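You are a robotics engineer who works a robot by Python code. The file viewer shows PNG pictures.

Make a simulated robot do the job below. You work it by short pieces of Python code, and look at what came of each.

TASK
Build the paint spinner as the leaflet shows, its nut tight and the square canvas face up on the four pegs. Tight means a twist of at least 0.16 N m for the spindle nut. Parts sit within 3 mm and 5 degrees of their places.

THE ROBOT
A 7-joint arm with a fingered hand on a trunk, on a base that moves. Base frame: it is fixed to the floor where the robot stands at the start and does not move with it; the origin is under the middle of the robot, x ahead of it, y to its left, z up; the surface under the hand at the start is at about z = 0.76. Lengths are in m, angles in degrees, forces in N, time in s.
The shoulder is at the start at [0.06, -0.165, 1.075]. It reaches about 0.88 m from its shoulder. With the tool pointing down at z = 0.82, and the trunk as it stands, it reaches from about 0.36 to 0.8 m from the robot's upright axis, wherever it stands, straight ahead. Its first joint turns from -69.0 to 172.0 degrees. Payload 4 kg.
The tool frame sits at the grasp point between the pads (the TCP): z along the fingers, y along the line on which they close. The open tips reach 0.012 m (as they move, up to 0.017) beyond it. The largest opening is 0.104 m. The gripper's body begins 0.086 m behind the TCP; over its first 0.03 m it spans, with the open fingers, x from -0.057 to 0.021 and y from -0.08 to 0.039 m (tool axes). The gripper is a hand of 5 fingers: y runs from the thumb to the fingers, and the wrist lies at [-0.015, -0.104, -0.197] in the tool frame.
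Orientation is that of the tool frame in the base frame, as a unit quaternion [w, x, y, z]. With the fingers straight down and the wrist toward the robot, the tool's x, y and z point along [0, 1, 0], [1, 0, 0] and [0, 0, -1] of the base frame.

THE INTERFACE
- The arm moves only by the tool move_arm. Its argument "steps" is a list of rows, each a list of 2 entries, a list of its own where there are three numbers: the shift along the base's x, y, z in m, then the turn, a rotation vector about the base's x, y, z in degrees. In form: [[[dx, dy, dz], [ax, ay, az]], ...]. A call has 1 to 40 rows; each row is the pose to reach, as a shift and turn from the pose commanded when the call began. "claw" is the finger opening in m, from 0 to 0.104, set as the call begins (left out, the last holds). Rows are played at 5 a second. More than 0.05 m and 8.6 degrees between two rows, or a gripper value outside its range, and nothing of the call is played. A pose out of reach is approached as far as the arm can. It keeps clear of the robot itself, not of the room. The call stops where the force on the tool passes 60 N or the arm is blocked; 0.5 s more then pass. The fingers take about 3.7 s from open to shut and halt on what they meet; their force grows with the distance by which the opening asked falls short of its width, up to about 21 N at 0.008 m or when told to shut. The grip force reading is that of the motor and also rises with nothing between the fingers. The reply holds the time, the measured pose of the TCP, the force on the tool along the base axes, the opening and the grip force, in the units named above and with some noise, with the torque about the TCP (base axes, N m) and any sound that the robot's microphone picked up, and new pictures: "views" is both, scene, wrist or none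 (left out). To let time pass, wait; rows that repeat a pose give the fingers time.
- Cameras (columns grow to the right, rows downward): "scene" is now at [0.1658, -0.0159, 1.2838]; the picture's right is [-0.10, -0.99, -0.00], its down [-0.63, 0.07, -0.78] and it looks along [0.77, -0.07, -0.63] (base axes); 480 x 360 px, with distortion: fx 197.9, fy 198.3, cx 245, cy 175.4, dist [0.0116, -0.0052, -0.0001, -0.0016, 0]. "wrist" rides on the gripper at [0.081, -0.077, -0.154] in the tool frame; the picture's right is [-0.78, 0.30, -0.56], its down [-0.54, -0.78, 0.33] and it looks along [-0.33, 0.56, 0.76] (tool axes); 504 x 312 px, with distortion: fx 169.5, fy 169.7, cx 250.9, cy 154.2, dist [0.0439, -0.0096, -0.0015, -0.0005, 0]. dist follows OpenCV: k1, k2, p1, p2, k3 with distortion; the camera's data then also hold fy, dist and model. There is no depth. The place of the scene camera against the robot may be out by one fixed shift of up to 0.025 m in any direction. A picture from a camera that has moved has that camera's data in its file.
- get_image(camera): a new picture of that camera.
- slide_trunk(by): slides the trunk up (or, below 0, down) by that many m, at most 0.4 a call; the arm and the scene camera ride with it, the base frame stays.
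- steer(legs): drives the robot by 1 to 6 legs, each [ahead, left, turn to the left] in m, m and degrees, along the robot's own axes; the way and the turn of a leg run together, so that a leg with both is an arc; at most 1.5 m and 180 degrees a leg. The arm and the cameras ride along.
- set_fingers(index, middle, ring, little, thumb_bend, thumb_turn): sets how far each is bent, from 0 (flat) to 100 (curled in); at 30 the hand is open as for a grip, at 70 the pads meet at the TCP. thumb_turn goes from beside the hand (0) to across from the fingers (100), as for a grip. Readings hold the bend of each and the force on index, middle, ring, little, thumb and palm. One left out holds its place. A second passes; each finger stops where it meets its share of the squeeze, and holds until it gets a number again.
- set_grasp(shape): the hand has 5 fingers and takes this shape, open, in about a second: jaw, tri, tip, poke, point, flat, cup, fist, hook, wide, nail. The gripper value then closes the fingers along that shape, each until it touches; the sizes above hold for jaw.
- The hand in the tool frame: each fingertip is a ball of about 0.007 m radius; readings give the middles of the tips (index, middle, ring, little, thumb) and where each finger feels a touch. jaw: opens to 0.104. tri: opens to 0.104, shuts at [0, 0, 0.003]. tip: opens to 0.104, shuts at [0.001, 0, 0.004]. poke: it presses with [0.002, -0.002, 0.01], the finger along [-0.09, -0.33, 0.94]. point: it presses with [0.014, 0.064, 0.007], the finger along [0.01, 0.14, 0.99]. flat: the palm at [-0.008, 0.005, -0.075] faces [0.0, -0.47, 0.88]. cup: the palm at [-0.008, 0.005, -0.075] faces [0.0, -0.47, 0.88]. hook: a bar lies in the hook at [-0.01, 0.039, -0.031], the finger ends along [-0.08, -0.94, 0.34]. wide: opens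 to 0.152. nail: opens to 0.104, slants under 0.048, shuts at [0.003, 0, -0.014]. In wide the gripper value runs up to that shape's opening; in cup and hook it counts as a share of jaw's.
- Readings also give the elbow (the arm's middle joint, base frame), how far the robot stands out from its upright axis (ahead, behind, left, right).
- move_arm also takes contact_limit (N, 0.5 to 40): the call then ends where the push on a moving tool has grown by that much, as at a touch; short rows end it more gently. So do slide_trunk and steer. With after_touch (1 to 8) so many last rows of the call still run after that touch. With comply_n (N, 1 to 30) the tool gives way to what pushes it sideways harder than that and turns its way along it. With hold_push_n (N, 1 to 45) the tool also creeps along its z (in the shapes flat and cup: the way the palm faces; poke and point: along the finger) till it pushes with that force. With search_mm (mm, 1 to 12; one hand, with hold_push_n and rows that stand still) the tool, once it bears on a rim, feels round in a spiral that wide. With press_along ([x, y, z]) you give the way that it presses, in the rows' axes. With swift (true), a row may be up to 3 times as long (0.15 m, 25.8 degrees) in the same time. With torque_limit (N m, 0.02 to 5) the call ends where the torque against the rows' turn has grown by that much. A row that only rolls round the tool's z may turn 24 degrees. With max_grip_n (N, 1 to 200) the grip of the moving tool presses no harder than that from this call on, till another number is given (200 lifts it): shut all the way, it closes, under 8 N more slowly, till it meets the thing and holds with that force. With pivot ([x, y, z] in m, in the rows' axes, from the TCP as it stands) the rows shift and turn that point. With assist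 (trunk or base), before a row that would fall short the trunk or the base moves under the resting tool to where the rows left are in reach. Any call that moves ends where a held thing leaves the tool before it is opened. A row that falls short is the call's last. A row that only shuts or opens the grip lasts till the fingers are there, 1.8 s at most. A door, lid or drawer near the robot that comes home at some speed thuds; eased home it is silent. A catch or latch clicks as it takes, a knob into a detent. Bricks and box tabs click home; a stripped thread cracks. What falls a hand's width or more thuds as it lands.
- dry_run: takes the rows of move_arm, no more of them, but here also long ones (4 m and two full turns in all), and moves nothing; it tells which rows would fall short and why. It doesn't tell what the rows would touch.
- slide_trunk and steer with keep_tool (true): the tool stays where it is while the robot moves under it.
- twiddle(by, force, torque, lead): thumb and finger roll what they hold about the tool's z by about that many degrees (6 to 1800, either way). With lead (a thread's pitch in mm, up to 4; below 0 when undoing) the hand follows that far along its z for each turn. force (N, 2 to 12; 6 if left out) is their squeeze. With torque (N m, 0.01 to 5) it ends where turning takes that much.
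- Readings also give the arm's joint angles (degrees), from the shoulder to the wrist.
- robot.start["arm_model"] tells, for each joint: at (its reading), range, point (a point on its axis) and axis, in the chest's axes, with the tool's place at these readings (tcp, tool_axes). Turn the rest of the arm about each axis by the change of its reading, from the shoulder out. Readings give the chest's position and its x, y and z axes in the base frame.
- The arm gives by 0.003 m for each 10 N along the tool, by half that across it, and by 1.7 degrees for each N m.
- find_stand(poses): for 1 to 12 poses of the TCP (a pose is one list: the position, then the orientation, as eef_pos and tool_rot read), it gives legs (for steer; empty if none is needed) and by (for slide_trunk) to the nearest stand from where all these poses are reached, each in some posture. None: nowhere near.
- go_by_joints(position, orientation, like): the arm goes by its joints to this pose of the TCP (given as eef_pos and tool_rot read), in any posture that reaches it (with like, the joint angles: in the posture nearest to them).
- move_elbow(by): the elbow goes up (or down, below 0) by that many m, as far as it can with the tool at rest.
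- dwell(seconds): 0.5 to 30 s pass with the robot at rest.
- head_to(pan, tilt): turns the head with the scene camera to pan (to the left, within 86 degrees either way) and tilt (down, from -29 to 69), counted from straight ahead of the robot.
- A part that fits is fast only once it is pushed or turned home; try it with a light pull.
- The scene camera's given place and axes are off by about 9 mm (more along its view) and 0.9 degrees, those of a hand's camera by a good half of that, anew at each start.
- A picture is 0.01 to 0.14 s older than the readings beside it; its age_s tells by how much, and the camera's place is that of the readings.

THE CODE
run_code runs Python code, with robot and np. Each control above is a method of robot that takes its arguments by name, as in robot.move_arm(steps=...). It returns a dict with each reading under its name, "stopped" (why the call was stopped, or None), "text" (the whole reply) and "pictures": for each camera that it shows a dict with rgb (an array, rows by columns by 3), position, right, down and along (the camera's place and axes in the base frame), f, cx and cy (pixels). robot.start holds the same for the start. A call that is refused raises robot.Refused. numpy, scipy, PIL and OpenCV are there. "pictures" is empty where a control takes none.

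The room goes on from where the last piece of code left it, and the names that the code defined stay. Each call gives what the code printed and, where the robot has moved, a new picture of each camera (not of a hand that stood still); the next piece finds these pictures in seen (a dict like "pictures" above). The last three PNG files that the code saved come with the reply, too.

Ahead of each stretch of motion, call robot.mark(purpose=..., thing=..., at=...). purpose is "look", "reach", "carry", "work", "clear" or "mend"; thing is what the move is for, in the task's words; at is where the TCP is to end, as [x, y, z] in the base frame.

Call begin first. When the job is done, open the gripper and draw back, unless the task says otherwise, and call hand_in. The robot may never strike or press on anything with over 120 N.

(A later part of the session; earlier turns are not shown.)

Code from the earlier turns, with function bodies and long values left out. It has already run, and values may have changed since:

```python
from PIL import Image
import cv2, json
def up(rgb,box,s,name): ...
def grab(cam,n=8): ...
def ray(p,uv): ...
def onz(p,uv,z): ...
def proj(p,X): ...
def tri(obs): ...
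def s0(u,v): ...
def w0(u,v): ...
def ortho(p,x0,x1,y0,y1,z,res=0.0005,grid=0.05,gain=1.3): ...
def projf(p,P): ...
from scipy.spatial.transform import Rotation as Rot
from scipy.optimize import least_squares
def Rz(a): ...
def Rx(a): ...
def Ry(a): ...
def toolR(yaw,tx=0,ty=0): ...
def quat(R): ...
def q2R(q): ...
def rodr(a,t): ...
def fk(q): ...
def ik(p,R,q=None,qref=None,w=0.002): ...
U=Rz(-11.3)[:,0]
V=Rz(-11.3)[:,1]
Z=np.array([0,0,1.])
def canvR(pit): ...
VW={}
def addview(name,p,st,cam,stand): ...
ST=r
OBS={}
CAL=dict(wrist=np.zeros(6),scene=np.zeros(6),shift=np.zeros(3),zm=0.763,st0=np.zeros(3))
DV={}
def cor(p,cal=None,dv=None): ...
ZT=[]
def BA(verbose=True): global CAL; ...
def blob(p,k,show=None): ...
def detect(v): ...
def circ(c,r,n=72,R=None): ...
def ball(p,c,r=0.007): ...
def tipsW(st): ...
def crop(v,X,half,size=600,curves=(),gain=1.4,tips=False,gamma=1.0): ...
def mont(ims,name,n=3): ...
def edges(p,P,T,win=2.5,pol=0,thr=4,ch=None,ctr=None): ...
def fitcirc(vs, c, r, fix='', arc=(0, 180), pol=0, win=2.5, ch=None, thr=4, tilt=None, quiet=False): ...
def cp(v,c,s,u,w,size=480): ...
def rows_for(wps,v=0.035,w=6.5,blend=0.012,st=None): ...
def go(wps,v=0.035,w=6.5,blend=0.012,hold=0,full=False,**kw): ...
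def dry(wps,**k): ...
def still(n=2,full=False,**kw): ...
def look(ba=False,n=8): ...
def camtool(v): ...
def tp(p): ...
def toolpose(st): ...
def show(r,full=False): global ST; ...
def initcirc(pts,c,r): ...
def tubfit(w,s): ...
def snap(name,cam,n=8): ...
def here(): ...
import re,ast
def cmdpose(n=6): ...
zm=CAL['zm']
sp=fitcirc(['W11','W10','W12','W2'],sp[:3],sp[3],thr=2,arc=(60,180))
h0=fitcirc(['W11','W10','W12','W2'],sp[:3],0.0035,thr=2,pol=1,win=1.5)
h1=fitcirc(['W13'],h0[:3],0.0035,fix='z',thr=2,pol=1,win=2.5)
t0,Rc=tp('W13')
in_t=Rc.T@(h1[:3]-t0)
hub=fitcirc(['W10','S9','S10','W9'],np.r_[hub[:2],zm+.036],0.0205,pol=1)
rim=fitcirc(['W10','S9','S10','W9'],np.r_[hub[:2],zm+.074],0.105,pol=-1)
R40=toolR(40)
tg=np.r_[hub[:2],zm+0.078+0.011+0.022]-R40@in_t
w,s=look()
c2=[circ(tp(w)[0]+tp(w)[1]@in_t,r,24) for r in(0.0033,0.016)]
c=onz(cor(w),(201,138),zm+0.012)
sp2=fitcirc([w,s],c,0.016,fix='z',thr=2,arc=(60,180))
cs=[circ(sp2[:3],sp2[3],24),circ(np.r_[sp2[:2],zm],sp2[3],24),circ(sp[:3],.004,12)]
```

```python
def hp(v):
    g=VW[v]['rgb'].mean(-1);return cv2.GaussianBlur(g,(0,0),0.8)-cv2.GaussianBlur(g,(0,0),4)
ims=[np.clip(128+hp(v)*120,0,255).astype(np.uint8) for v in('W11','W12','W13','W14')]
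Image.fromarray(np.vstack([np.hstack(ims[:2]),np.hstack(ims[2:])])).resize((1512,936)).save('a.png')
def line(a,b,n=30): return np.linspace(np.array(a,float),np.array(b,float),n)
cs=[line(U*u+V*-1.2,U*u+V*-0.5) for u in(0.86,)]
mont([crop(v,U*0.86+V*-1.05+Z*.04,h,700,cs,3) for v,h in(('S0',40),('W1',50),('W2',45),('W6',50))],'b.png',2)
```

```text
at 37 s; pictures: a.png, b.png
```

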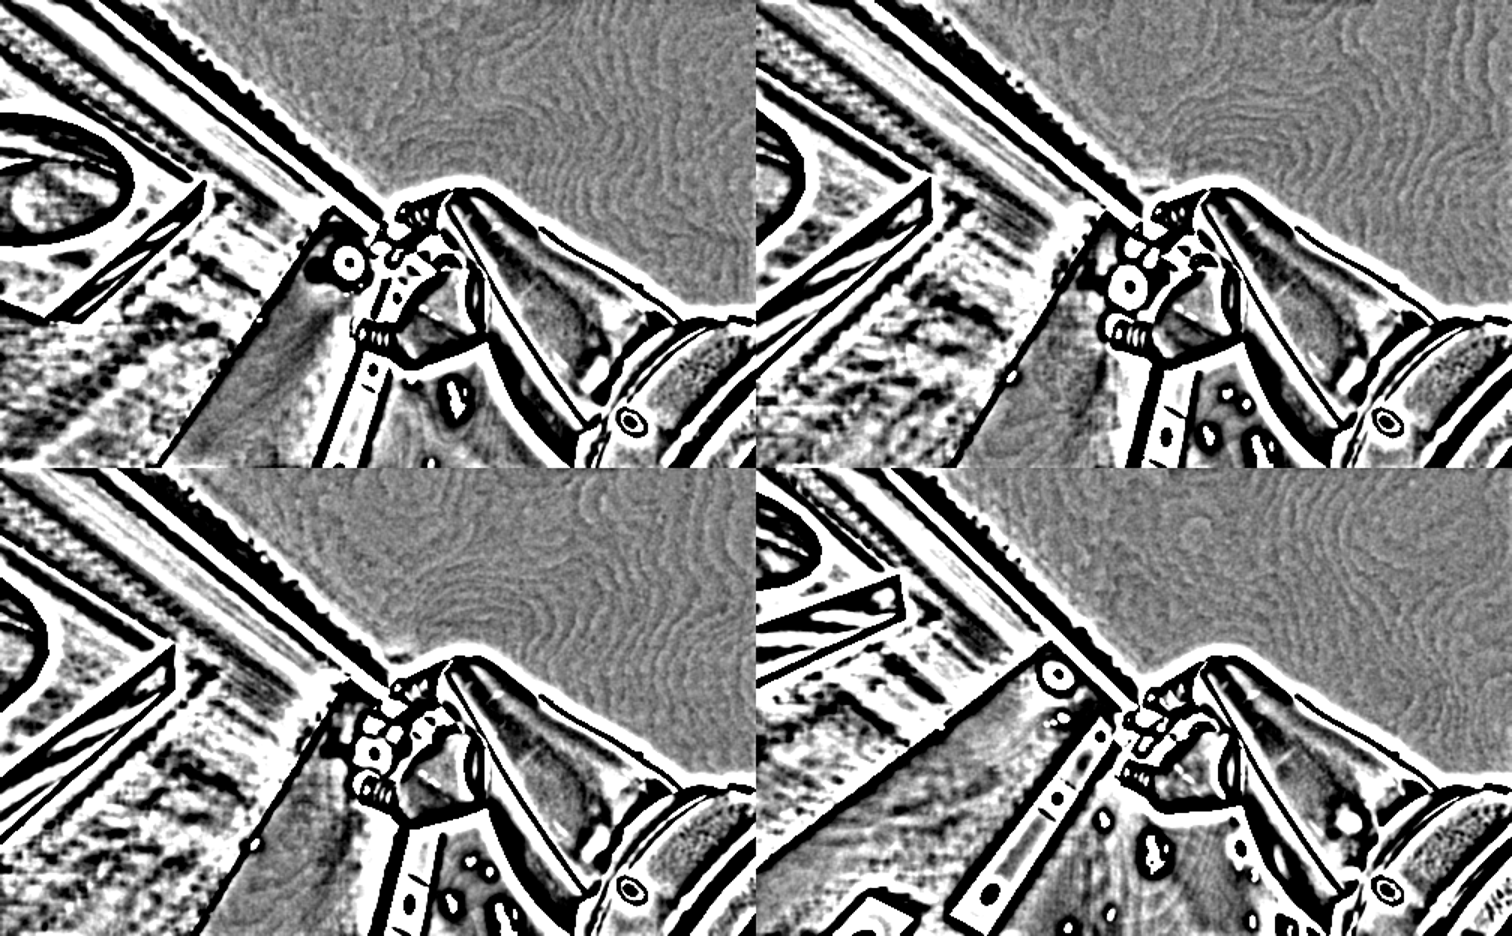

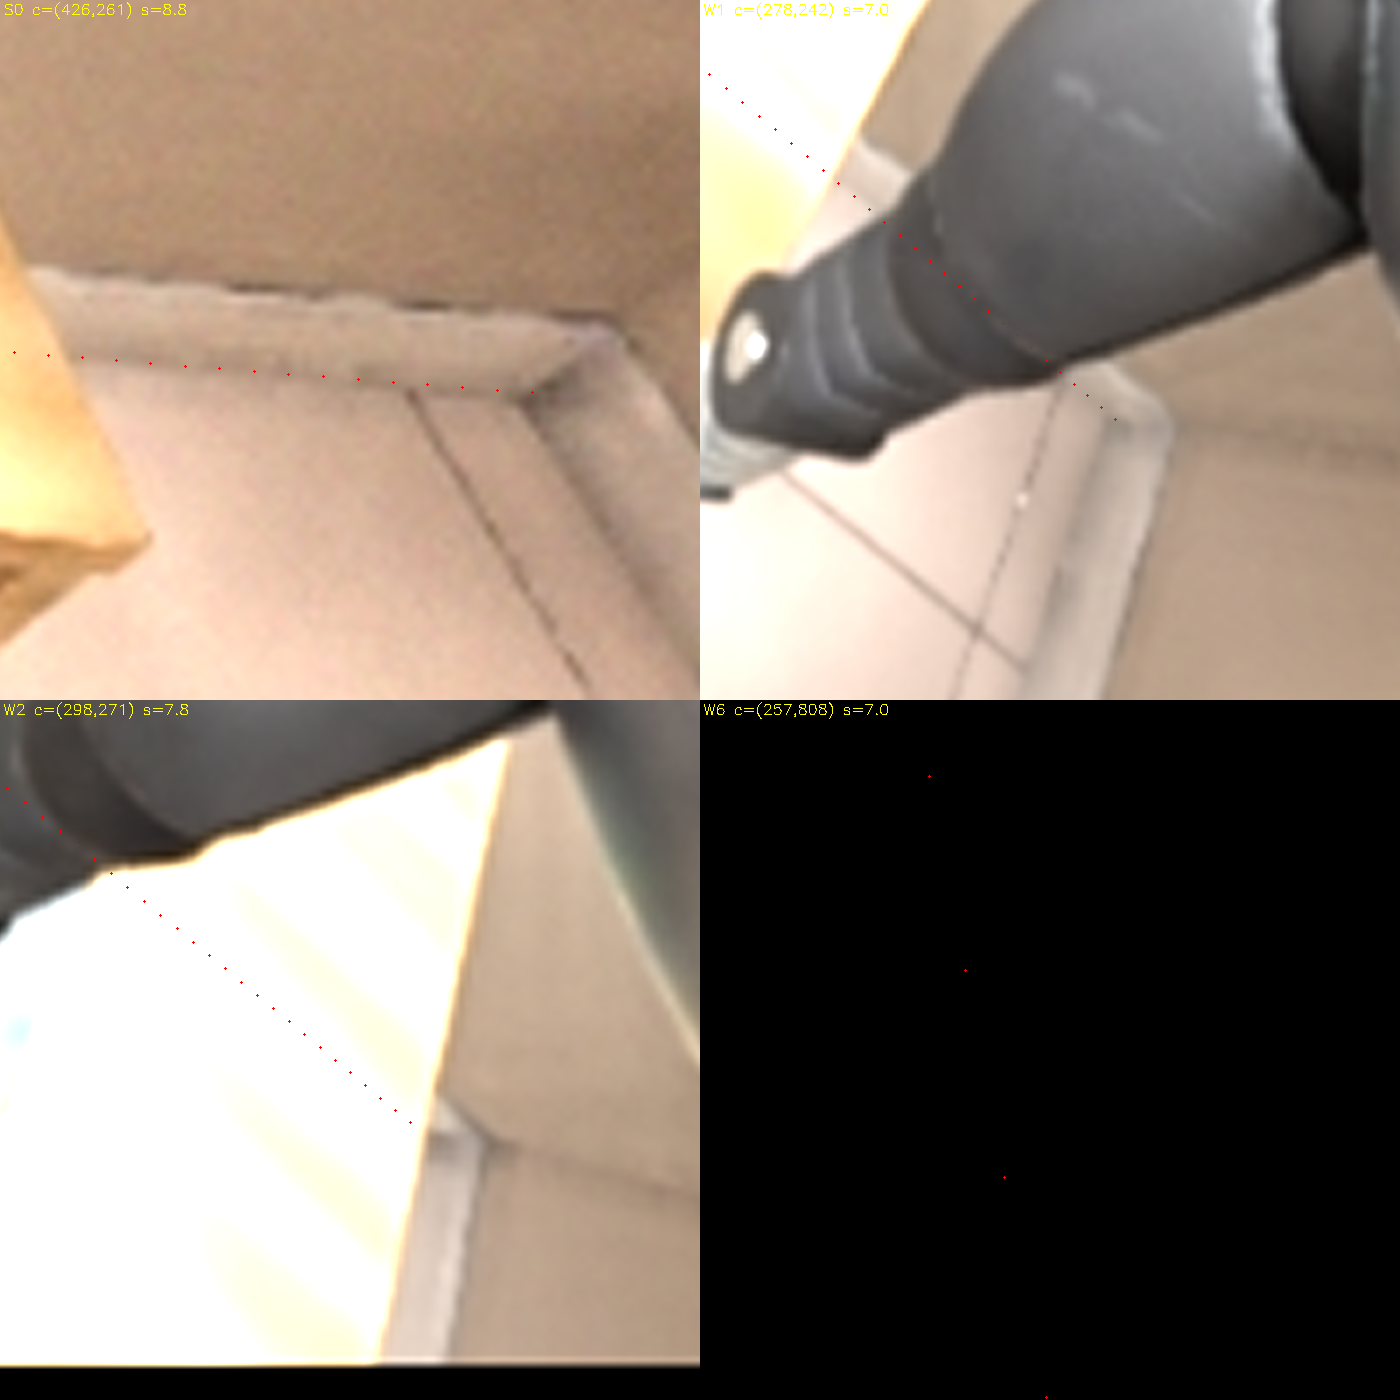

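```python
UW=0.872
robot.mark(purpose="mend", thing="spacer", at=[sp2[0],sp2[1],zm+0.009])
show(robot.set_grasp(shape='nail'),True)
go([(np.r_[sp2[:2],zm+0.05]-0.025*U,toolR(20))],claw=0.040,full=True)
def ext(): return ST['stands out'][0]+ST['robot x, y, heading'][0]-ST['tp'][0][0]
print('ext',ext())
w,s=look()
sp2=fitcirc([w,'W14'],sp2[:3],0.016,fix='z',thr=2,arc=(60,180));h2=fitcirc([w,'W14'],sp2[:3],0.004,pol=1,thr=2)
cs=[circ(sp2[:3],sp2[3],24),circ(np.r_[sp2[:2],zm],sp2[3],24)]
mont([crop(w,ST['tp'][0],60,700,cs,1.6,tips=True),crop(s,ST['tp'][0],30,700,[],2.2,tips=True)],'a.png')
```

```text
TP [0.8207 0.1827 0.8465] time_s: 38.0 | eef_pos: [0.8209, 0.1837, 0.8452] | tool_rot: [0.0, 0.711, 0.703, 0.002] | wrist_force: [0.1, -0.1, -0.2] | torque: [0.05, 0.0, 0.0] | width: 0.0958 | grip_force: 0.2 | shape: nail | bend: [32.0, 92.0, 95.0, 96.0, 35.0, 98.0] | finger forces: [0.0, 0.0, 0.0, 0.0, 0.0, 0.0] | fingertips: [[0.0016, 0.0562, 0.0028], [-0.0106, -0.0046, -0.0453], [-0.0249, -0.0068, -0.0547], [-0.0361, -0.0085, -0.0617], [-0.0008, -0.0551, 0.0026]] | joint angles: [90.0, 28.1, -94.1, 80.0, 58.6, -65.0, 60.9] | elbow: [0.4992, -0.0674, 1.0688] | trunk travel left (down, up): [-0.564, 0.346] | robot x, y, heading: [0.1338, 0.2404, 0.1] | stands out: [0.756, 0.24, 0.24, 0.38] | chest position: [0.1343, 0.2387, 1.0689] | chest axes: [[1.0, -0.0012, -0.0033], [0.0012, 1.0, 0.002], [0.0033, -0.002, 1.0]] | head pan, tilt: [-15.0, 44.9]
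TP [0.8611 0.2536 0.8194] time_s: 40.0 | eef_pos: [0.8606, 0.2537, 0.8191] | tool_rot: [0.001, 0.572, 0.82, 0.001] | wrist_force: [0.5, 0.3, 0.4] | torque: [0.0, 0.0, 0.02] | width: 0.0402 | grip_force: 0.1 | shape: nail | bend: [65.0, 93.0, 95.0, 96.0, 43.0, 100.0] | finger forces: [0.0, 0.1, 0.0, 0.1, 0.0, 0.1] | fingertips: [[0.0016, 0.0265, -0.0146], [-0.0095, -0.0039, -0.0473], [-0.0249, -0.0068, -0.0547], [-0.0361, -0.0085, -0.0617], [0.0019, -0.0267, -0.015]] | joint angles: [85.4, 16.5, -90.6, 60.6, 68.8, -52.8, 30.7] | elbow: [0.5206, -0.0054, 1.0418] | joints allow a turn about the tool's z of: [80.0, -50.0] | trunk travel left (down, up): [-0.564, 0.346] | robot x, y, heading: [0.1338, 0.2404, 0.1] | stands out: [0.794, 0.24, 0.24, 0.312] | chest position: [0.1346, 0.2393, 1.0689] | chest axes: [[1.0, -0.0012, -0.0036], [0.0012, 1.0, 0.0014], [0.0036, -0.0014, 1.0]] | head pan, tilt: [-15.0, 44.9]
ext 0.06669475460055652
views 15 [0, 18]
[0.8856 0.2488 0.7821 0.016 ] n 96 med 0.17
[0.8842 0.2492 0.7845 0.0037] n 144 med 0.06
at 40 s; pictures: scene, wrist, a.png
```

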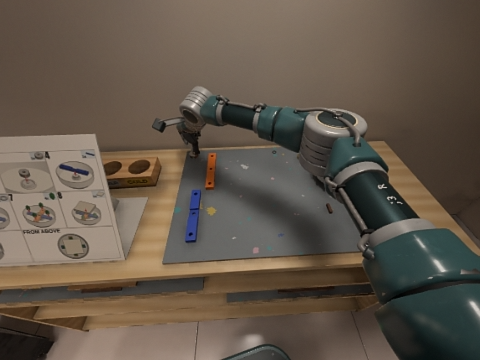

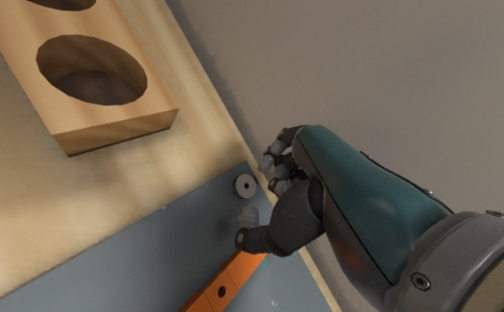

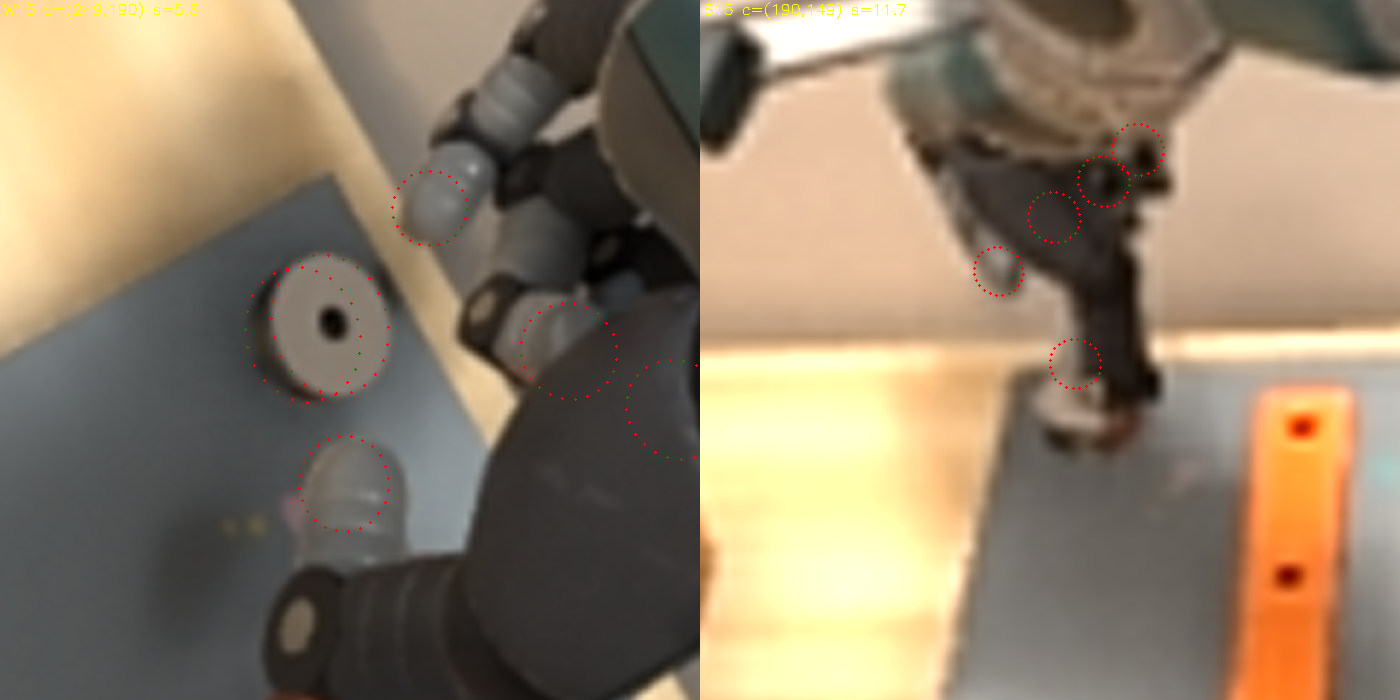

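```python
def camT(v):
    p=cor(v,dv=np.zeros(6));t,R=tp(v);q=dict(p);q['position']=R.T@(p['position']-t)
    for k in('right','down','along'): q[k]=R.T@p[k]
    return q
def onx(p,uv,x):
    d=ray(p,uv)[0];return p['position']+d*(x-p['position'][0])/d[0]
pt=camT('W15')
for n,uv in dict(DIP=(450,128),PIP=(535,15),tIP=(297,628)).items():
    uv=np.array([249,190])+(np.array(uv)-350)/(700/120)
    print(n,[onx(pt,uv,x) for x in(0.008,0.012,0.016)])
mont([crop(v,(275,165),50,480,[],2,tips=True) for v in('W15','W12','W14','W10','W3','W13')],'a.png')
g=np.r_[sp2[:2],zm+0.0]
for y in(-80,-70,-55,50,65,78):
    t=robot.dry_run(steps=rows_for([(g,toolR(y))]))['text'];print(y,t[:260])
```

```text
DIP [array([ 0.008 ,  0.0372, -0.0242]), array([ 0.012 ,  0.0313, -0.0312]), array([ 0.016 ,  0.0254, -0.0382])]
PIP [array([ 0.008 ,  0.0562, -0.0414]), array([ 0.012 ,  0.0492, -0.0474]), array([ 0.016 ,  0.0423, -0.0535])]
tIP [array([ 0.008 , -0.0499, -0.0251]), array([ 0.012 , -0.0511, -0.0321]), array([ 0.016 , -0.0522, -0.0391])]
-80 would fall short: row 13, 14, 15, 16, 17, 18 (row 13: the arm is stretched; short by 0.003 m and 5.0 degrees; no clear posture reaches the last pose from here; it does with the base 0.2 m ahead and 0.0 to the left; with assist the robot looks for a place from 
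-70 would fall short: row 13, 14, 15, 16 (row 13: the arm is stretched; short by 0.005 m and 8.0 degrees; no clear posture reaches the last pose from here; it does with the base 0.1 m ahead and 0.0 to the left; with assist the robot looks for a place from which th
-55 would fall short: row 13, 14 (row 13: the arm is stretched; short by 0.005 m and 6.0 degrees; no clear posture reaches the last pose from here; it does with the base 0.1 m ahead and 0.0 to the left; it does with the tool turned by [17.0, -25.0, 0.0] degrees ab
50 every row is in reach
fingertips at the last pose, as now bent (base frame): [[0.902, 0.271, 0.784], [0.89, 0.24, 0.817], [0.9, 0.228, 0.825], [0.908, 0.22, 0.832], [0.867, 0.229, 0.785]]
65 would fall short: row 8, 9 (row 8: joint 4 at its end (1 is at the shoulder); short by 0.005 m and 3.0 degrees; no clear posture reaches the last pose from here; it does with the base 0.1 m ahead and 0.0 to the left; it does with the tool turned by [10.0, -28.
78 would fall short: row 8, 9, 10, 11 (row 8: the arm is stretched; short by 0.003 m and 3.0 degrees; no clear posture reaches the last pose from here; it does with the base 0.1 m ahead and 0.0 to the left; it does with the tool turned by [-6.0, -29.0, 0.0] degre
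at 40 s; pictures: scene, wrist, a.png
```

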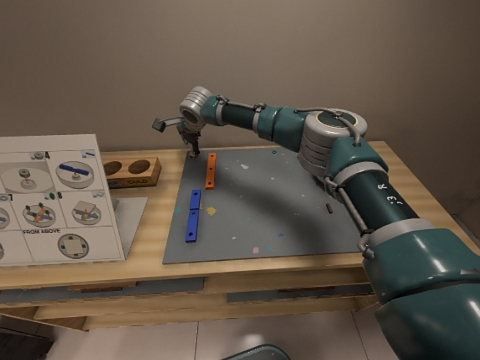

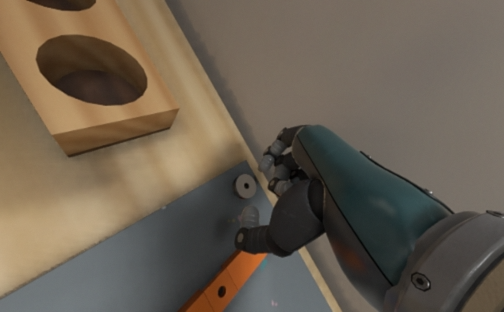

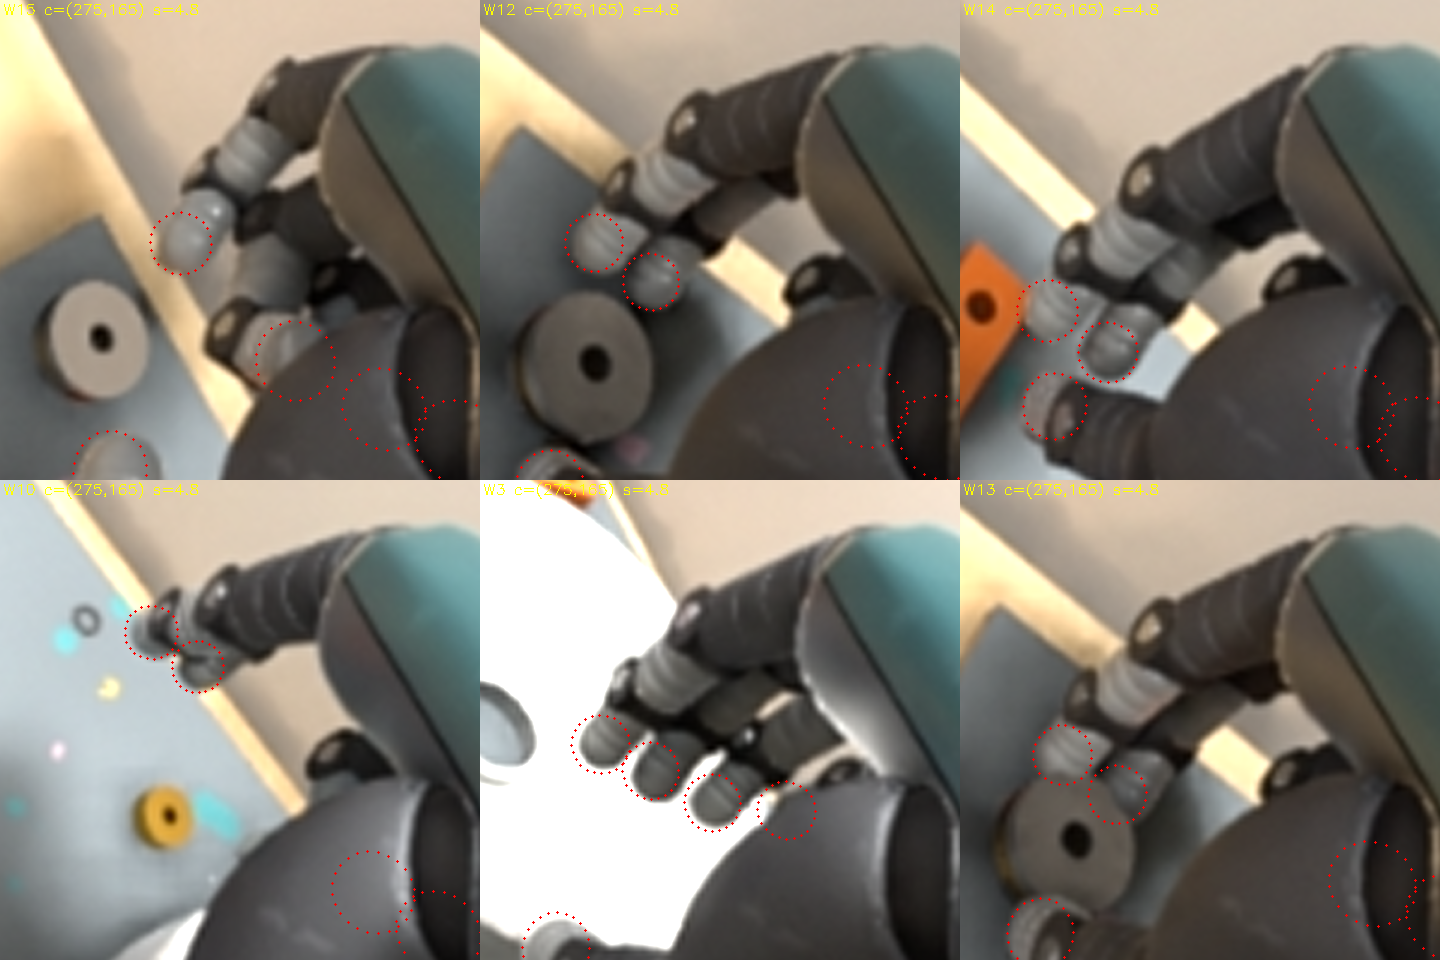

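```python
def pinch():
    F=np.array(ST['fingertips']);return (F[0]+F[4])/2
Rs=toolR(19,0,-12);pn=pinch()
c=np.r_[sp2[:2],zm]-0.0015*Rs[:,1]
go([(c+[0,0,0.03]-Rs@pn,Rs),(c+[0,0,0.004]-Rs@pn,Rs)],v=0.005,w=3,blend=0.003,contact_limit=2.5,full=True)
print('pinch',ST['tp'][0]+ST['tp'][1]@pinch()-np.r_[sp2[:2],zm])
w,s=look()
mont([crop(w,sp2[:3],50,700,cs,1.8,tips=True),crop(s,ST['tp'][0],30,700,[],2.2,tips=True)],'a.png')
```

```text
TP [0.8864 0.2435 0.7629] time_s: 43.9 | eef_pos: [0.8866, 0.2435, 0.7641] | tool_rot: [0.084, 0.578, 0.81, -0.058] | wrist_force: [0.6, 0.0, 2.2] | torque: [0.05, -0.03, 0.0] | width: 0.0407 | grip_force: 0.1 | shape: nail | bend: [65.0, 93.0, 95.0, 96.0, 43.0, 100.0] | finger forces: [1.7, 0.1, 0.0, 0.0, 0.0, 0.0] | fingertips: [[0.0016, 0.0265, -0.0146], [-0.0095, -0.0039, -0.0473], [-0.0249, -0.0068, -0.0547], [-0.0361, -0.0085, -0.0617], [0.001, -0.0283, -0.0153]] | touch: [[0.005, 0.0232, -0.0059], -, -, -, -] | joint angles: [82.9, 8.7, -97.6, 49.5, 60.5, -50.1, 31.7] | elbow: [0.5259, 0.042, 1.0244] | joints allow a turn about the tool's z of: [50.0, -40.0] | trunk travel left (down, up): [-0.563, 0.347] | robot x, y, heading: [0.1338, 0.2404, 0.1] | stands out: [0.818, 0.24, 0.24, 0.271] | chest position: [0.1336, 0.2396, 1.0679] | chest axes: [[1.0, -0.0011, -0.0034], [0.0011, 1.0, 0.0014], [0.0034, -0.0014, 1.0]] | head pan, tilt: [-15.0, 44.9] | stopped in row 16: the force on the tool changed by as much as was asked; the commanded pose now lies on the row's line, as far along as the tool got
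pinch [-0.0015 -0.0015  0.0072]
views 16 [0, 14]
at 44 s; pictures: scene, wrist, a.png
```

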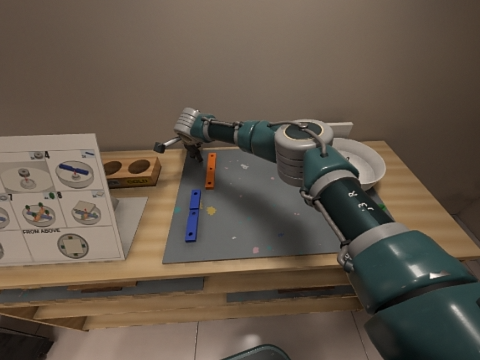

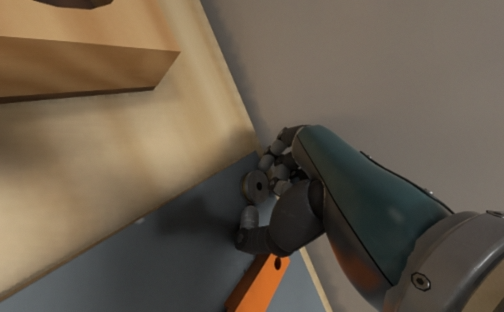

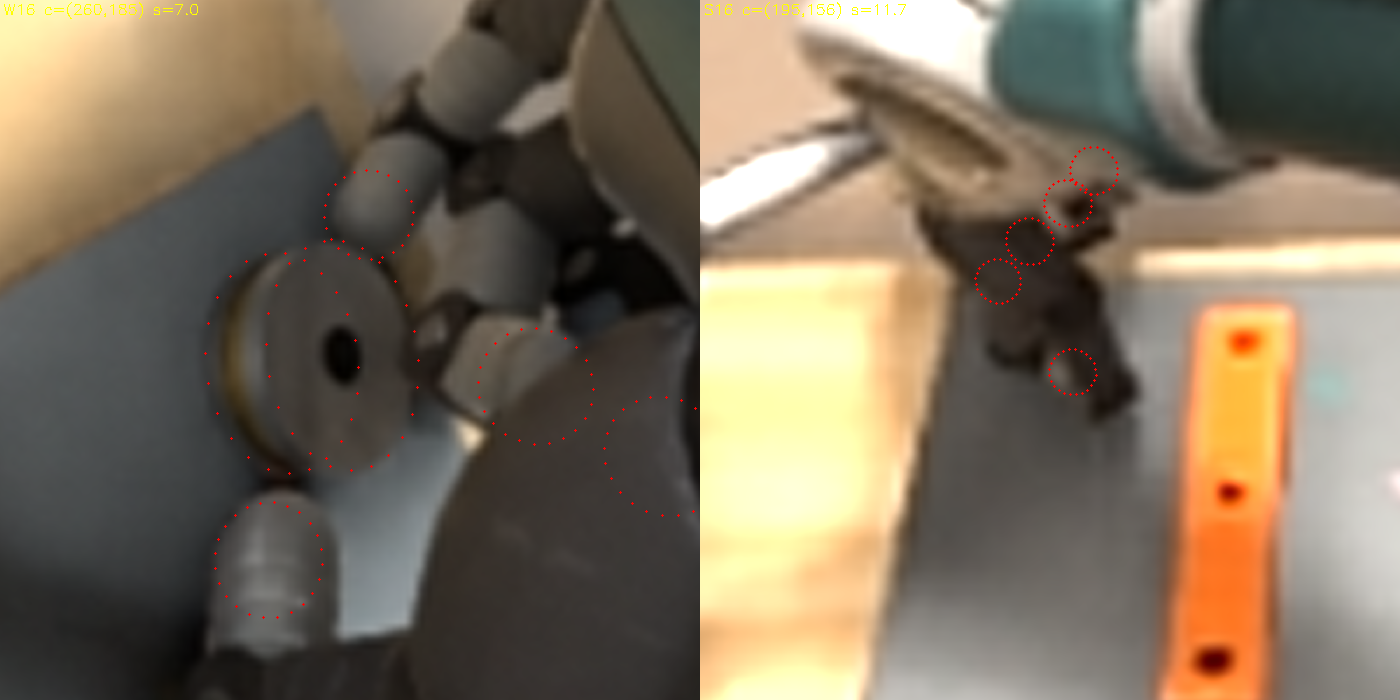

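```python
still(2,claw=0.0,max_grip_n=5,full=True)
w,s=look()
h1=fitcirc([w],sp2[:3],0.004,fix='z',thr=2,pol=1,win=3.5)
t0,Rc=tp(w);in_t=Rc.T@(h1[:3]-t0);in_n=Rc.T@Z;print('hole top in tool',in_t,pinch())
a=crop(w,sp2[:3],40,700,cs,2,tips=True)
go([(t0+[0,0,0.024]-0.002*U,None)],v=0.008,full=True)
w,s=look()
def held(v,rs=(0.004,0.016),h=0.012):
    t,R=tp(v);n=R@in_n;Rr=Rot.from_rotvec(np.cross(Z,n)).as_matrix();c=t+R@in_t
    return [circ(c,r,24,Rr) for r in rs]+[circ(c-h*n,rs[-1],24,Rr)]
mont([a,crop(w,ST['tp'][0]+ST['tp'][1]@in_t,40,700,held(w),2,tips=True)],'a.png')
```

```text
TP [0.8864 0.2435 0.7625] time_s: 45.5 | eef_pos: [0.8865, 0.2434, 0.7637] | tool_rot: [0.084, 0.578, 0.81, -0.058] | wrist_force: [0.0, 0.1, 1.5] | mean force: [0.99, 0.0, 1.98] | torque: [0.02, 0.01, -0.01] | width: 0.0273 | grip_force: 5.3 | shape: nail | bend: [71.0, 97.0, 100.0, 100.0, 50.0, 100.0] | finger forces: [6.2, 0.1, 0.0, 0.0, 5.0, 0.1] | fingertips: [[0.0021, 0.0208, -0.0144], [-0.0085, -0.0037, -0.0541], [-0.0247, -0.007, -0.062], [-0.035, -0.0069, -0.0685], [0.0029, -0.0219, -0.0156]] | touch: [[0.0044, 0.0151, -0.0135], -, -, -, [0.0049, -0.0163, -0.0146]] | joint angles: [82.9, 8.6, -97.6, 49.5, 60.6, -50.1, 31.6] | elbow: [0.5259, 0.042, 1.0244] | joints allow a turn about the tool's z of: [50.0, -40.0] | trunk travel left (down, up): [-0.563, 0.347] | robot x, y, heading: [0.1338, 0.2404, 0.1] | stands out: [0.813, 0.24, 0.24, 0.271] | chest position: [0.1338, 0.2398, 1.0678] | chest axes: [[1.0, -0.0012, -0.0035], [0.0012, 1.0, 0.0012], [0.0035, -0.0012, 1.0]] | head pan, tilt: [-15.0, 44.9]
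views 17 [0, 14]
[0.8834 0.25   0.7821 0.0039] n 72 med 0.06
hole top in tool [ 0.003  -0.0007 -0.0206] [ 0.0025 -0.0006 -0.015 ]
TP [0.8839 0.2449 0.7846] time_s: 47.9 | eef_pos: [0.885, 0.2452, 0.7868] | tool_rot: [0.084, 0.577, 0.81, -0.06] | wrist_force: [0.6, -0.5, -0.5] | torque: [-0.04, 0.01, 0.01] | width: 0.0267 | grip_force: 4.1 | shape: nail | bend: [71.0, 99.0, 100.0, 100.0, 50.0, 100.0] | finger forces: [5.3, 0.1, 0.0, 0.0, 5.4, 0.0] | fingertips: [[0.0021, 0.0208, -0.0144], [-0.0092, -0.0032, -0.0558], [-0.025, -0.0059, -0.063], [-0.0366, -0.0057, -0.0688], [0.0024, -0.0219, -0.0147]] | touch: [[0.0027, 0.016, -0.0144], -, -, -, [0.0038, -0.0157, -0.0139]] | joint angles: [84.8, 9.8, -96.6, 52.3, 60.8, -52.8, 31.9] | elbow: [0.5251, 0.037, 1.0367] | joints allow a turn about the tool's z of: [60.0, -40.0] | trunk travel left (down, up): [-0.563, 0.347] | robot x, y, heading: [0.1338, 0.2404, 0.1] | stands out: [0.811, 0.24, 0.24, 0.277] | chest position: [0.134, 0.2397, 1.0678] | chest axes: [[1.0, -0.0012, -0.0038], [0.0012, 1.0, 0.0013], [0.0038, -0.0013, 1.0]] | head pan, tilt: [-15.0, 44.9]
views 18 [0, 14]
at 48 s; pictures: scene, wrist, a.png
```

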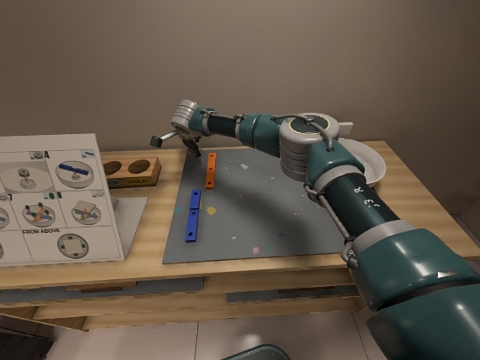

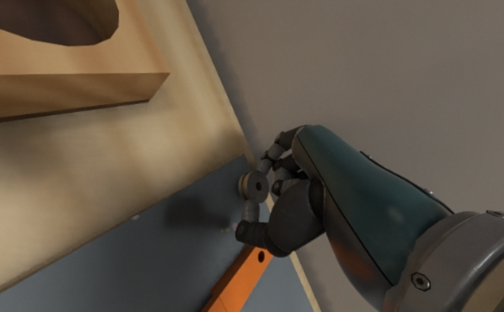

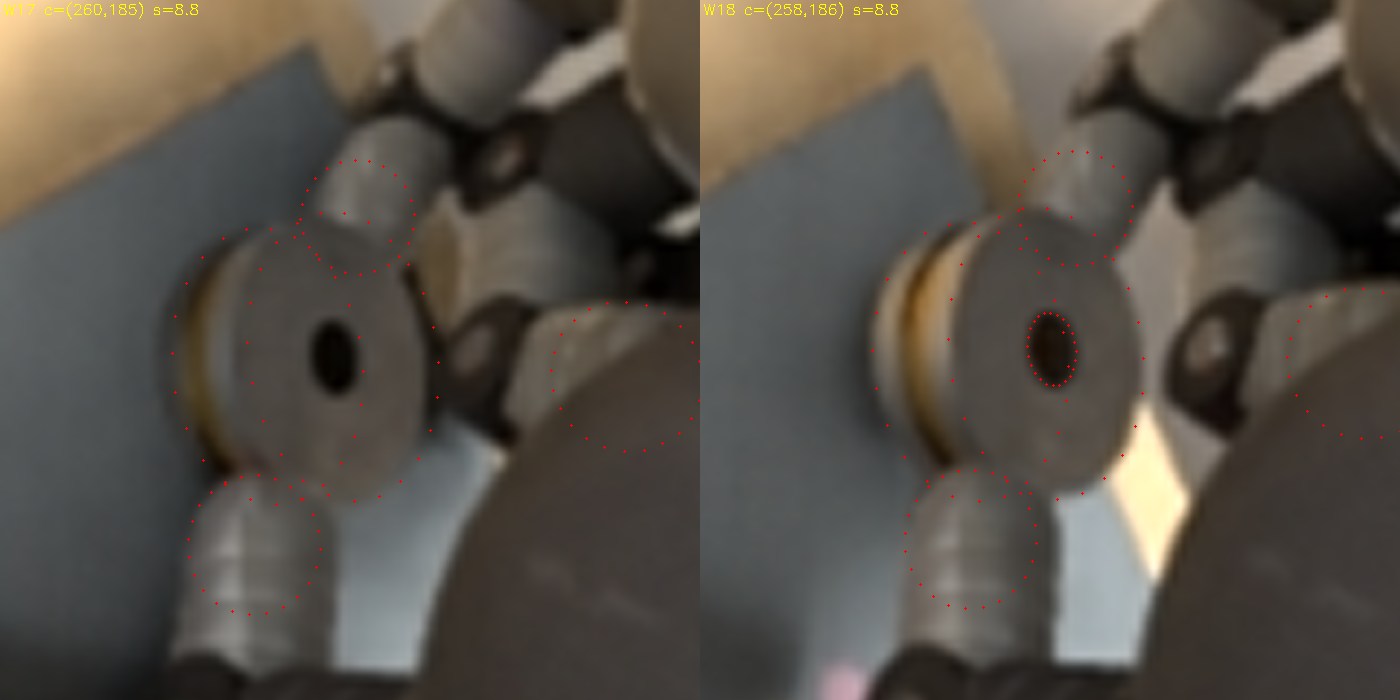

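```python
def fitrod(vs,c,r,z0,z1,fixr=False,pol=1,win=2.5,thr=4,quiet=False):
    x=np.r_[c[:2],r];ps=[cor(v) if isinstance(v,str) else v for v in vs];zs=np.linspace(z0,z1,10)
    def mod(x,p):
        d=x[:2]-p['position'][:2];d/=np.linalg.norm(d);n=np.array([-d[1],d[0]])
        return np.array([np.r_[x[:2]+sg*x[2]*n,z] for sg in(1,-1) for z in zs])
    for it in range(3):
        E=[edges(p,mod(x,p),np.tile(Z,(20,1)),win,pol,thr,None,np.array([np.r_[x[:2],z] for z in np.r_[zs,zs]])) for p in ps]
        def f(y): return np.concatenate([((projf(p,mod(y,p))-e)*n).sum(1)[ok] for p,(e,n,ok) in zip(ps,E)]+[(y[:2]-c[:2])*20])
        s=least_squares(f,x,loss='cauchy',f_scale=0.3,x_scale=0.001);x=s.x
    if not quiet: print('rod',x,'n',len(s.fun),'med',np.median(np.abs(s.fun)).round(2))
    return x
SP=fitrod(['W10','W8','S10'],hub[:2],0.004,zm+.058,zm+.074)[:2]
robot.mark(purpose="carry", thing="spacer", at=[SP[0],SP[1],zm+0.03])
Rp=Rz(21)@Rs
tg=np.r_[SP,zm+0.080+0.012+0.02]-Rp@in_t
go([(ST['tp'][0]+[-0.03,-0.01,0.04],None),([0.74,0.05,0.89],Rz(10)@Rs),(tg+[0,0.02,0.012],Rp),(tg,Rp)],v=0.028,blend=0.02)
w,s=look()
fitrod([w],SP,0.004,zm+.058,zm+.074);fitrod([w,s],SP,0.004,zm+.058,zm+.074);SP=fitrod([w,s,'W10','W8'],SP,0.004,zm+.058,zm+.074)[:2]
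def spc(): return [circ(np.r_[SP,zm+z],0.004,12) for z in(0.037,0.078)]
mont([crop(v,np.r_[SP,zm+.085],h,700,spc()+held(w),1.4) for v,h in((w,40),(s,20))],'a.png')
```

```text
rod [ 0.6497 -0.2127  0.0038] n 57 med 0.12
TP [ 0.6532 -0.2192  0.8638] eef_pos: [0.6542, -0.2178, 0.8644] | wrist_force: [0.2, -0.4, -1.0] | torque: [0.01, 0.01, -0.01] | width: 0.0263 | grip_force: 5.0 | finger forces: [4.7, 0.1, 0.0, 0.1, 4.6, 0.0] | touch: [[0.0033, 0.0143, -0.0141], -, -, -, [0.0027, -0.0162, -0.0149]] | joint angles: [87.5, 85.8, -88.6, 89.9, 105.2, -53.1, -45.4]
views 19 [7, 20]
rod [ 0.6495 -0.2134  0.0041] n 13 med 0.09
rod [ 0.6495 -0.2134  0.0041] n 29 med 0.12
rod [ 0.6497 -0.2129  0.0038] n 65 med 0.26
at 53 s; pictures: scene, wrist, a.png
```

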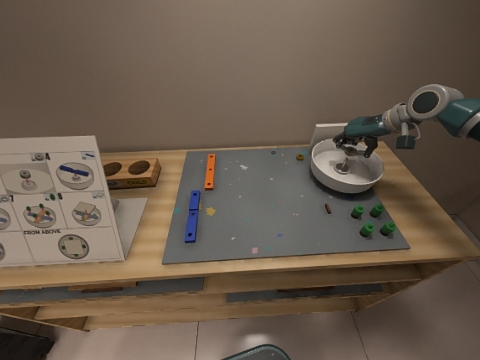

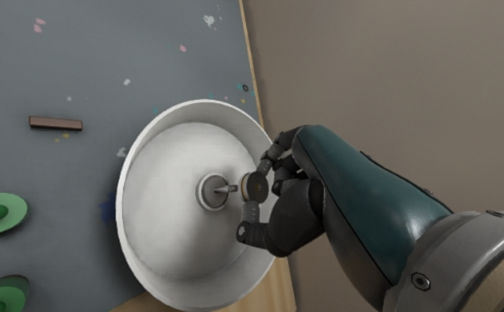

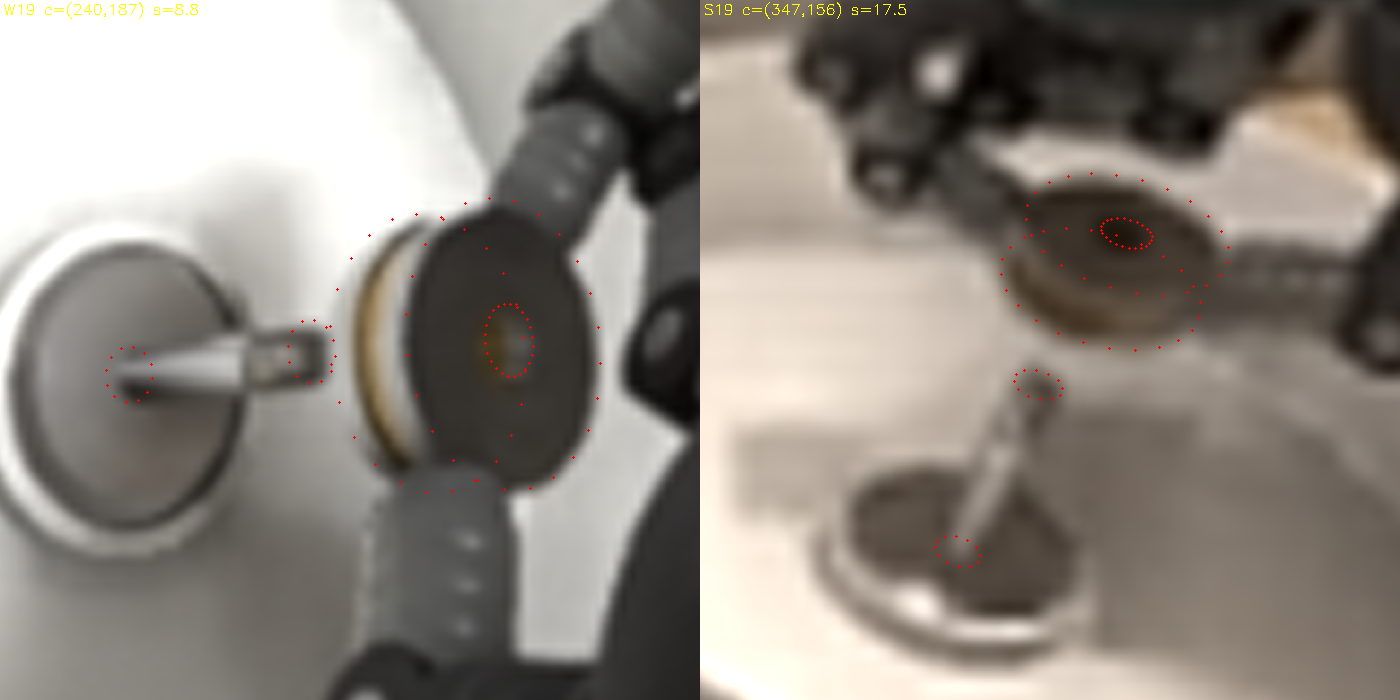

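```python
for k in list(OBS):
    if k[0] in('S12','S13','S15','S16','S17','S18','S6'): OBS.pop(k)
BA(False);zm=CAL['zm'];print(DV[w]*1e3,DV[s]*1e3)
t0,Rc=tp(w);c=t0+Rc@in_t;print('pred',c)
f=fitcirc([w,s],c,0.016,pol=1,thr=3,tilt=(0,0))
f=fitcirc([w],c,0.016,fix='z',pol=1,thr=3,tilt=(0,0))
fitrod([w,s],SP,0.004,zm+.066,zm+.075)
fitrod([w,s,'W10','W8'],SP,0.004,zm+.066,zm+.075)
col=fitcirc([w,'W10'],np.r_[SP,zm+.037],0.0205,pol=1)
fitcirc([w],col[:3],0.0205,pol=1,fix='z')
hb=fitcirc([w],col[:3],0.0185,pol=-1,fix='z',win=1.5)
rim=fitcirc([w,s,'W10'],rim[:3],0.105,pol=-1)
mont([crop(v,np.r_[SP,zm+.07],h,700,spc()+[circ(f[:3],f[3],36,Rot.from_rotvec([f[4],f[5],0]).as_matrix()),circ(hb[:3],hb[3],36)],1.3) for v,h in((w,45),(s,20))],'a.png')
```

```text
{'wrist': array([ 0.0012, -0.0038,  0.0046, -0.0003,  0.0061,  0.0001]), 'scene': array([-0.0068, -0.0078,  0.0086, -0.0281,  0.0037,  0.0103]), 'shift': array([-0.0094, -0.001 , -0.0083]), 'zm': np.float64(0.7703150190978442), 'st0': array([-0.0004,  0.0001,  0.0003])}
sd wrist [0.0007 0.0006 0.0007 0.001  0.0009 0.0008] zm 0.0005144428014646313 lm [0.0007 0.0007 0.0007 0.0007]
[ 0.2081  0.2574  0.0286  0.5406  0.0699 -0.4009] [-0.0242  0.0181  0.0891 -0.211   0.0995  0.2374]
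pred [ 0.648  -0.214   0.8833]
[ 0.6496 -0.2149  0.8818  0.0159  0.0148 -0.0211] n 133 med 0.11
[ 0.648  -0.2144  0.8833  0.0157  0.0098 -0.0238] n 68 med 0.08
rod [ 0.6492 -0.2129  0.004 ] n 39 med 0.11
rod [ 0.65   -0.2131  0.0039] n 72 med 0.15
[ 0.6506 -0.214   0.8078  0.0206] n 134 med 0.12
[ 0.6507 -0.214   0.8078  0.0207] n 68 med 0.09
[ 0.6516 -0.2138  0.8078  0.0174] n 63 med 0.13
[ 0.651  -0.2142  0.8456  0.1055] n 134 med 0.14
at 53 s; pictures: a.png
```

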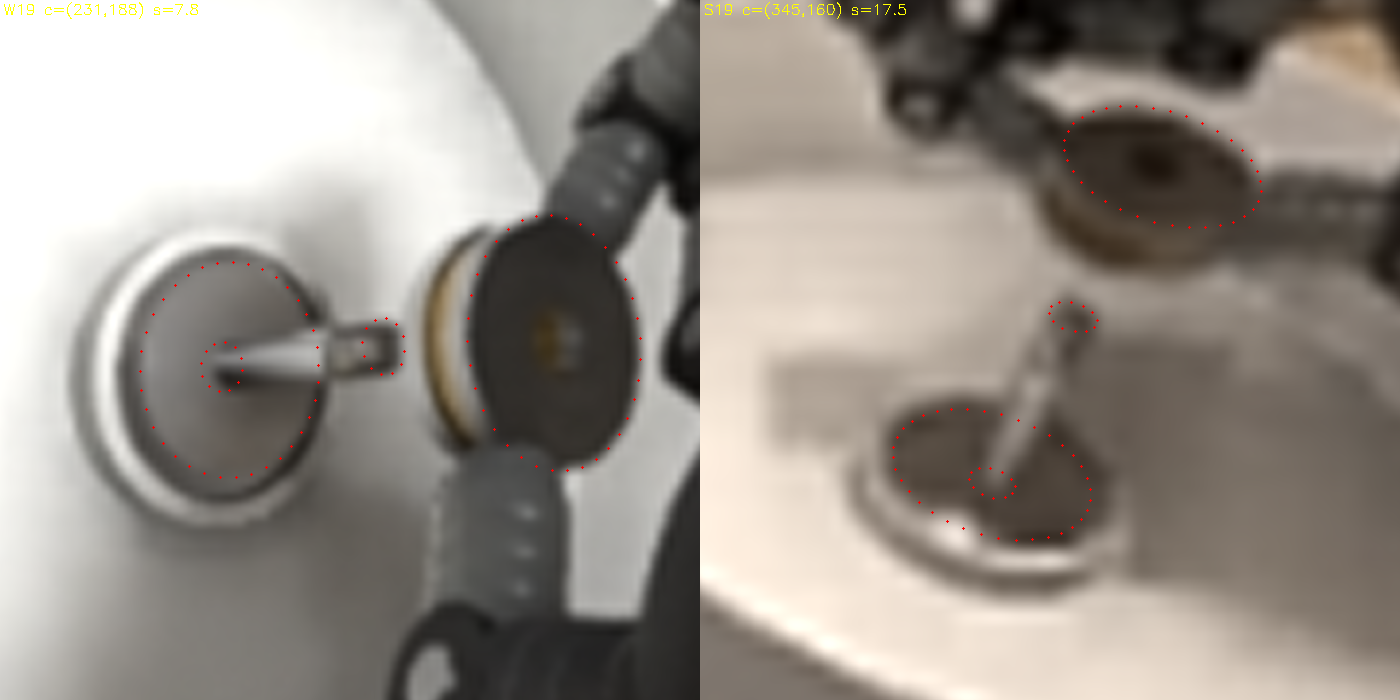

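```python
SP=np.array([0.6500,-0.2133])
in_t=Rc.T@(np.array([0.6488,-0.2146,0.8825])-t0)
def part(): return ST['tp'][0]+ST['tp'][1]@in_t
def to_part(X,R=None):
    R=ST['tp'][1] if R is None else R
    return (np.array(X)-R@in_t,R)
go([to_part(np.r_[SP,zm+0.078+0.012+0.004])],v=0.008)
print(part()-np.r_[SP,zm])
go([to_part(np.r_[SP,zm+0.078+0.012+0.002]),to_part(np.r_[SP,zm+0.078-0.002])],v=0.002,blend=0.0005,contact_limit=1.5)
print(part()-np.r_[SP,zm])
w,s=look()
mont([crop(v,np.r_[SP,zm+.075],h,700,spc()+held(w),1.4) for v,h in((w,40),(s,20))],'a.png')
```

```text
TP [ 0.6562 -0.2164  0.8469] eef_pos: [0.6535, -0.2154, 0.8461] | wrist_force: [-1.1, 0.3, -0.4] | torque: [0.02, 0.04, 0.02] | width: 0.0263 | grip_force: 5.3 | finger forces: [4.7, 0.0, 0.0, 0.1, 4.6, 0.0] | touch: [[0.0029, 0.0155, -0.0143], -, -, -, [0.003, -0.0159, -0.0151]] | joint angles: [85.5, 85.4, -89.5, 89.7, 105.5, -50.3, -46.0]
[0.0019 0.0014 0.0952]
TP [ 0.6542 -0.2167  0.8277] eef_pos: [0.6547, -0.218, 0.827] | wrist_force: [0.4, 0.1, -1.0] | torque: [0.01, 0.01, -0.02] | width: 0.0265 | grip_force: 5.3 | finger forces: [6.0, 0.1, 0.0, 0.0, 5.2, 0.0] | touch: [[0.0037, 0.0144, -0.0138], -, -, -, [0.0047, -0.0164, -0.0147]] | joint angles: [83.3, 85.3, -90.3, 89.5, 106.3, -47.4, -47.4]
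[-0.0002  0.0012  0.0761]
views 20 [3, 20]
at 57 s; pictures: scene, wrist, a.png
```

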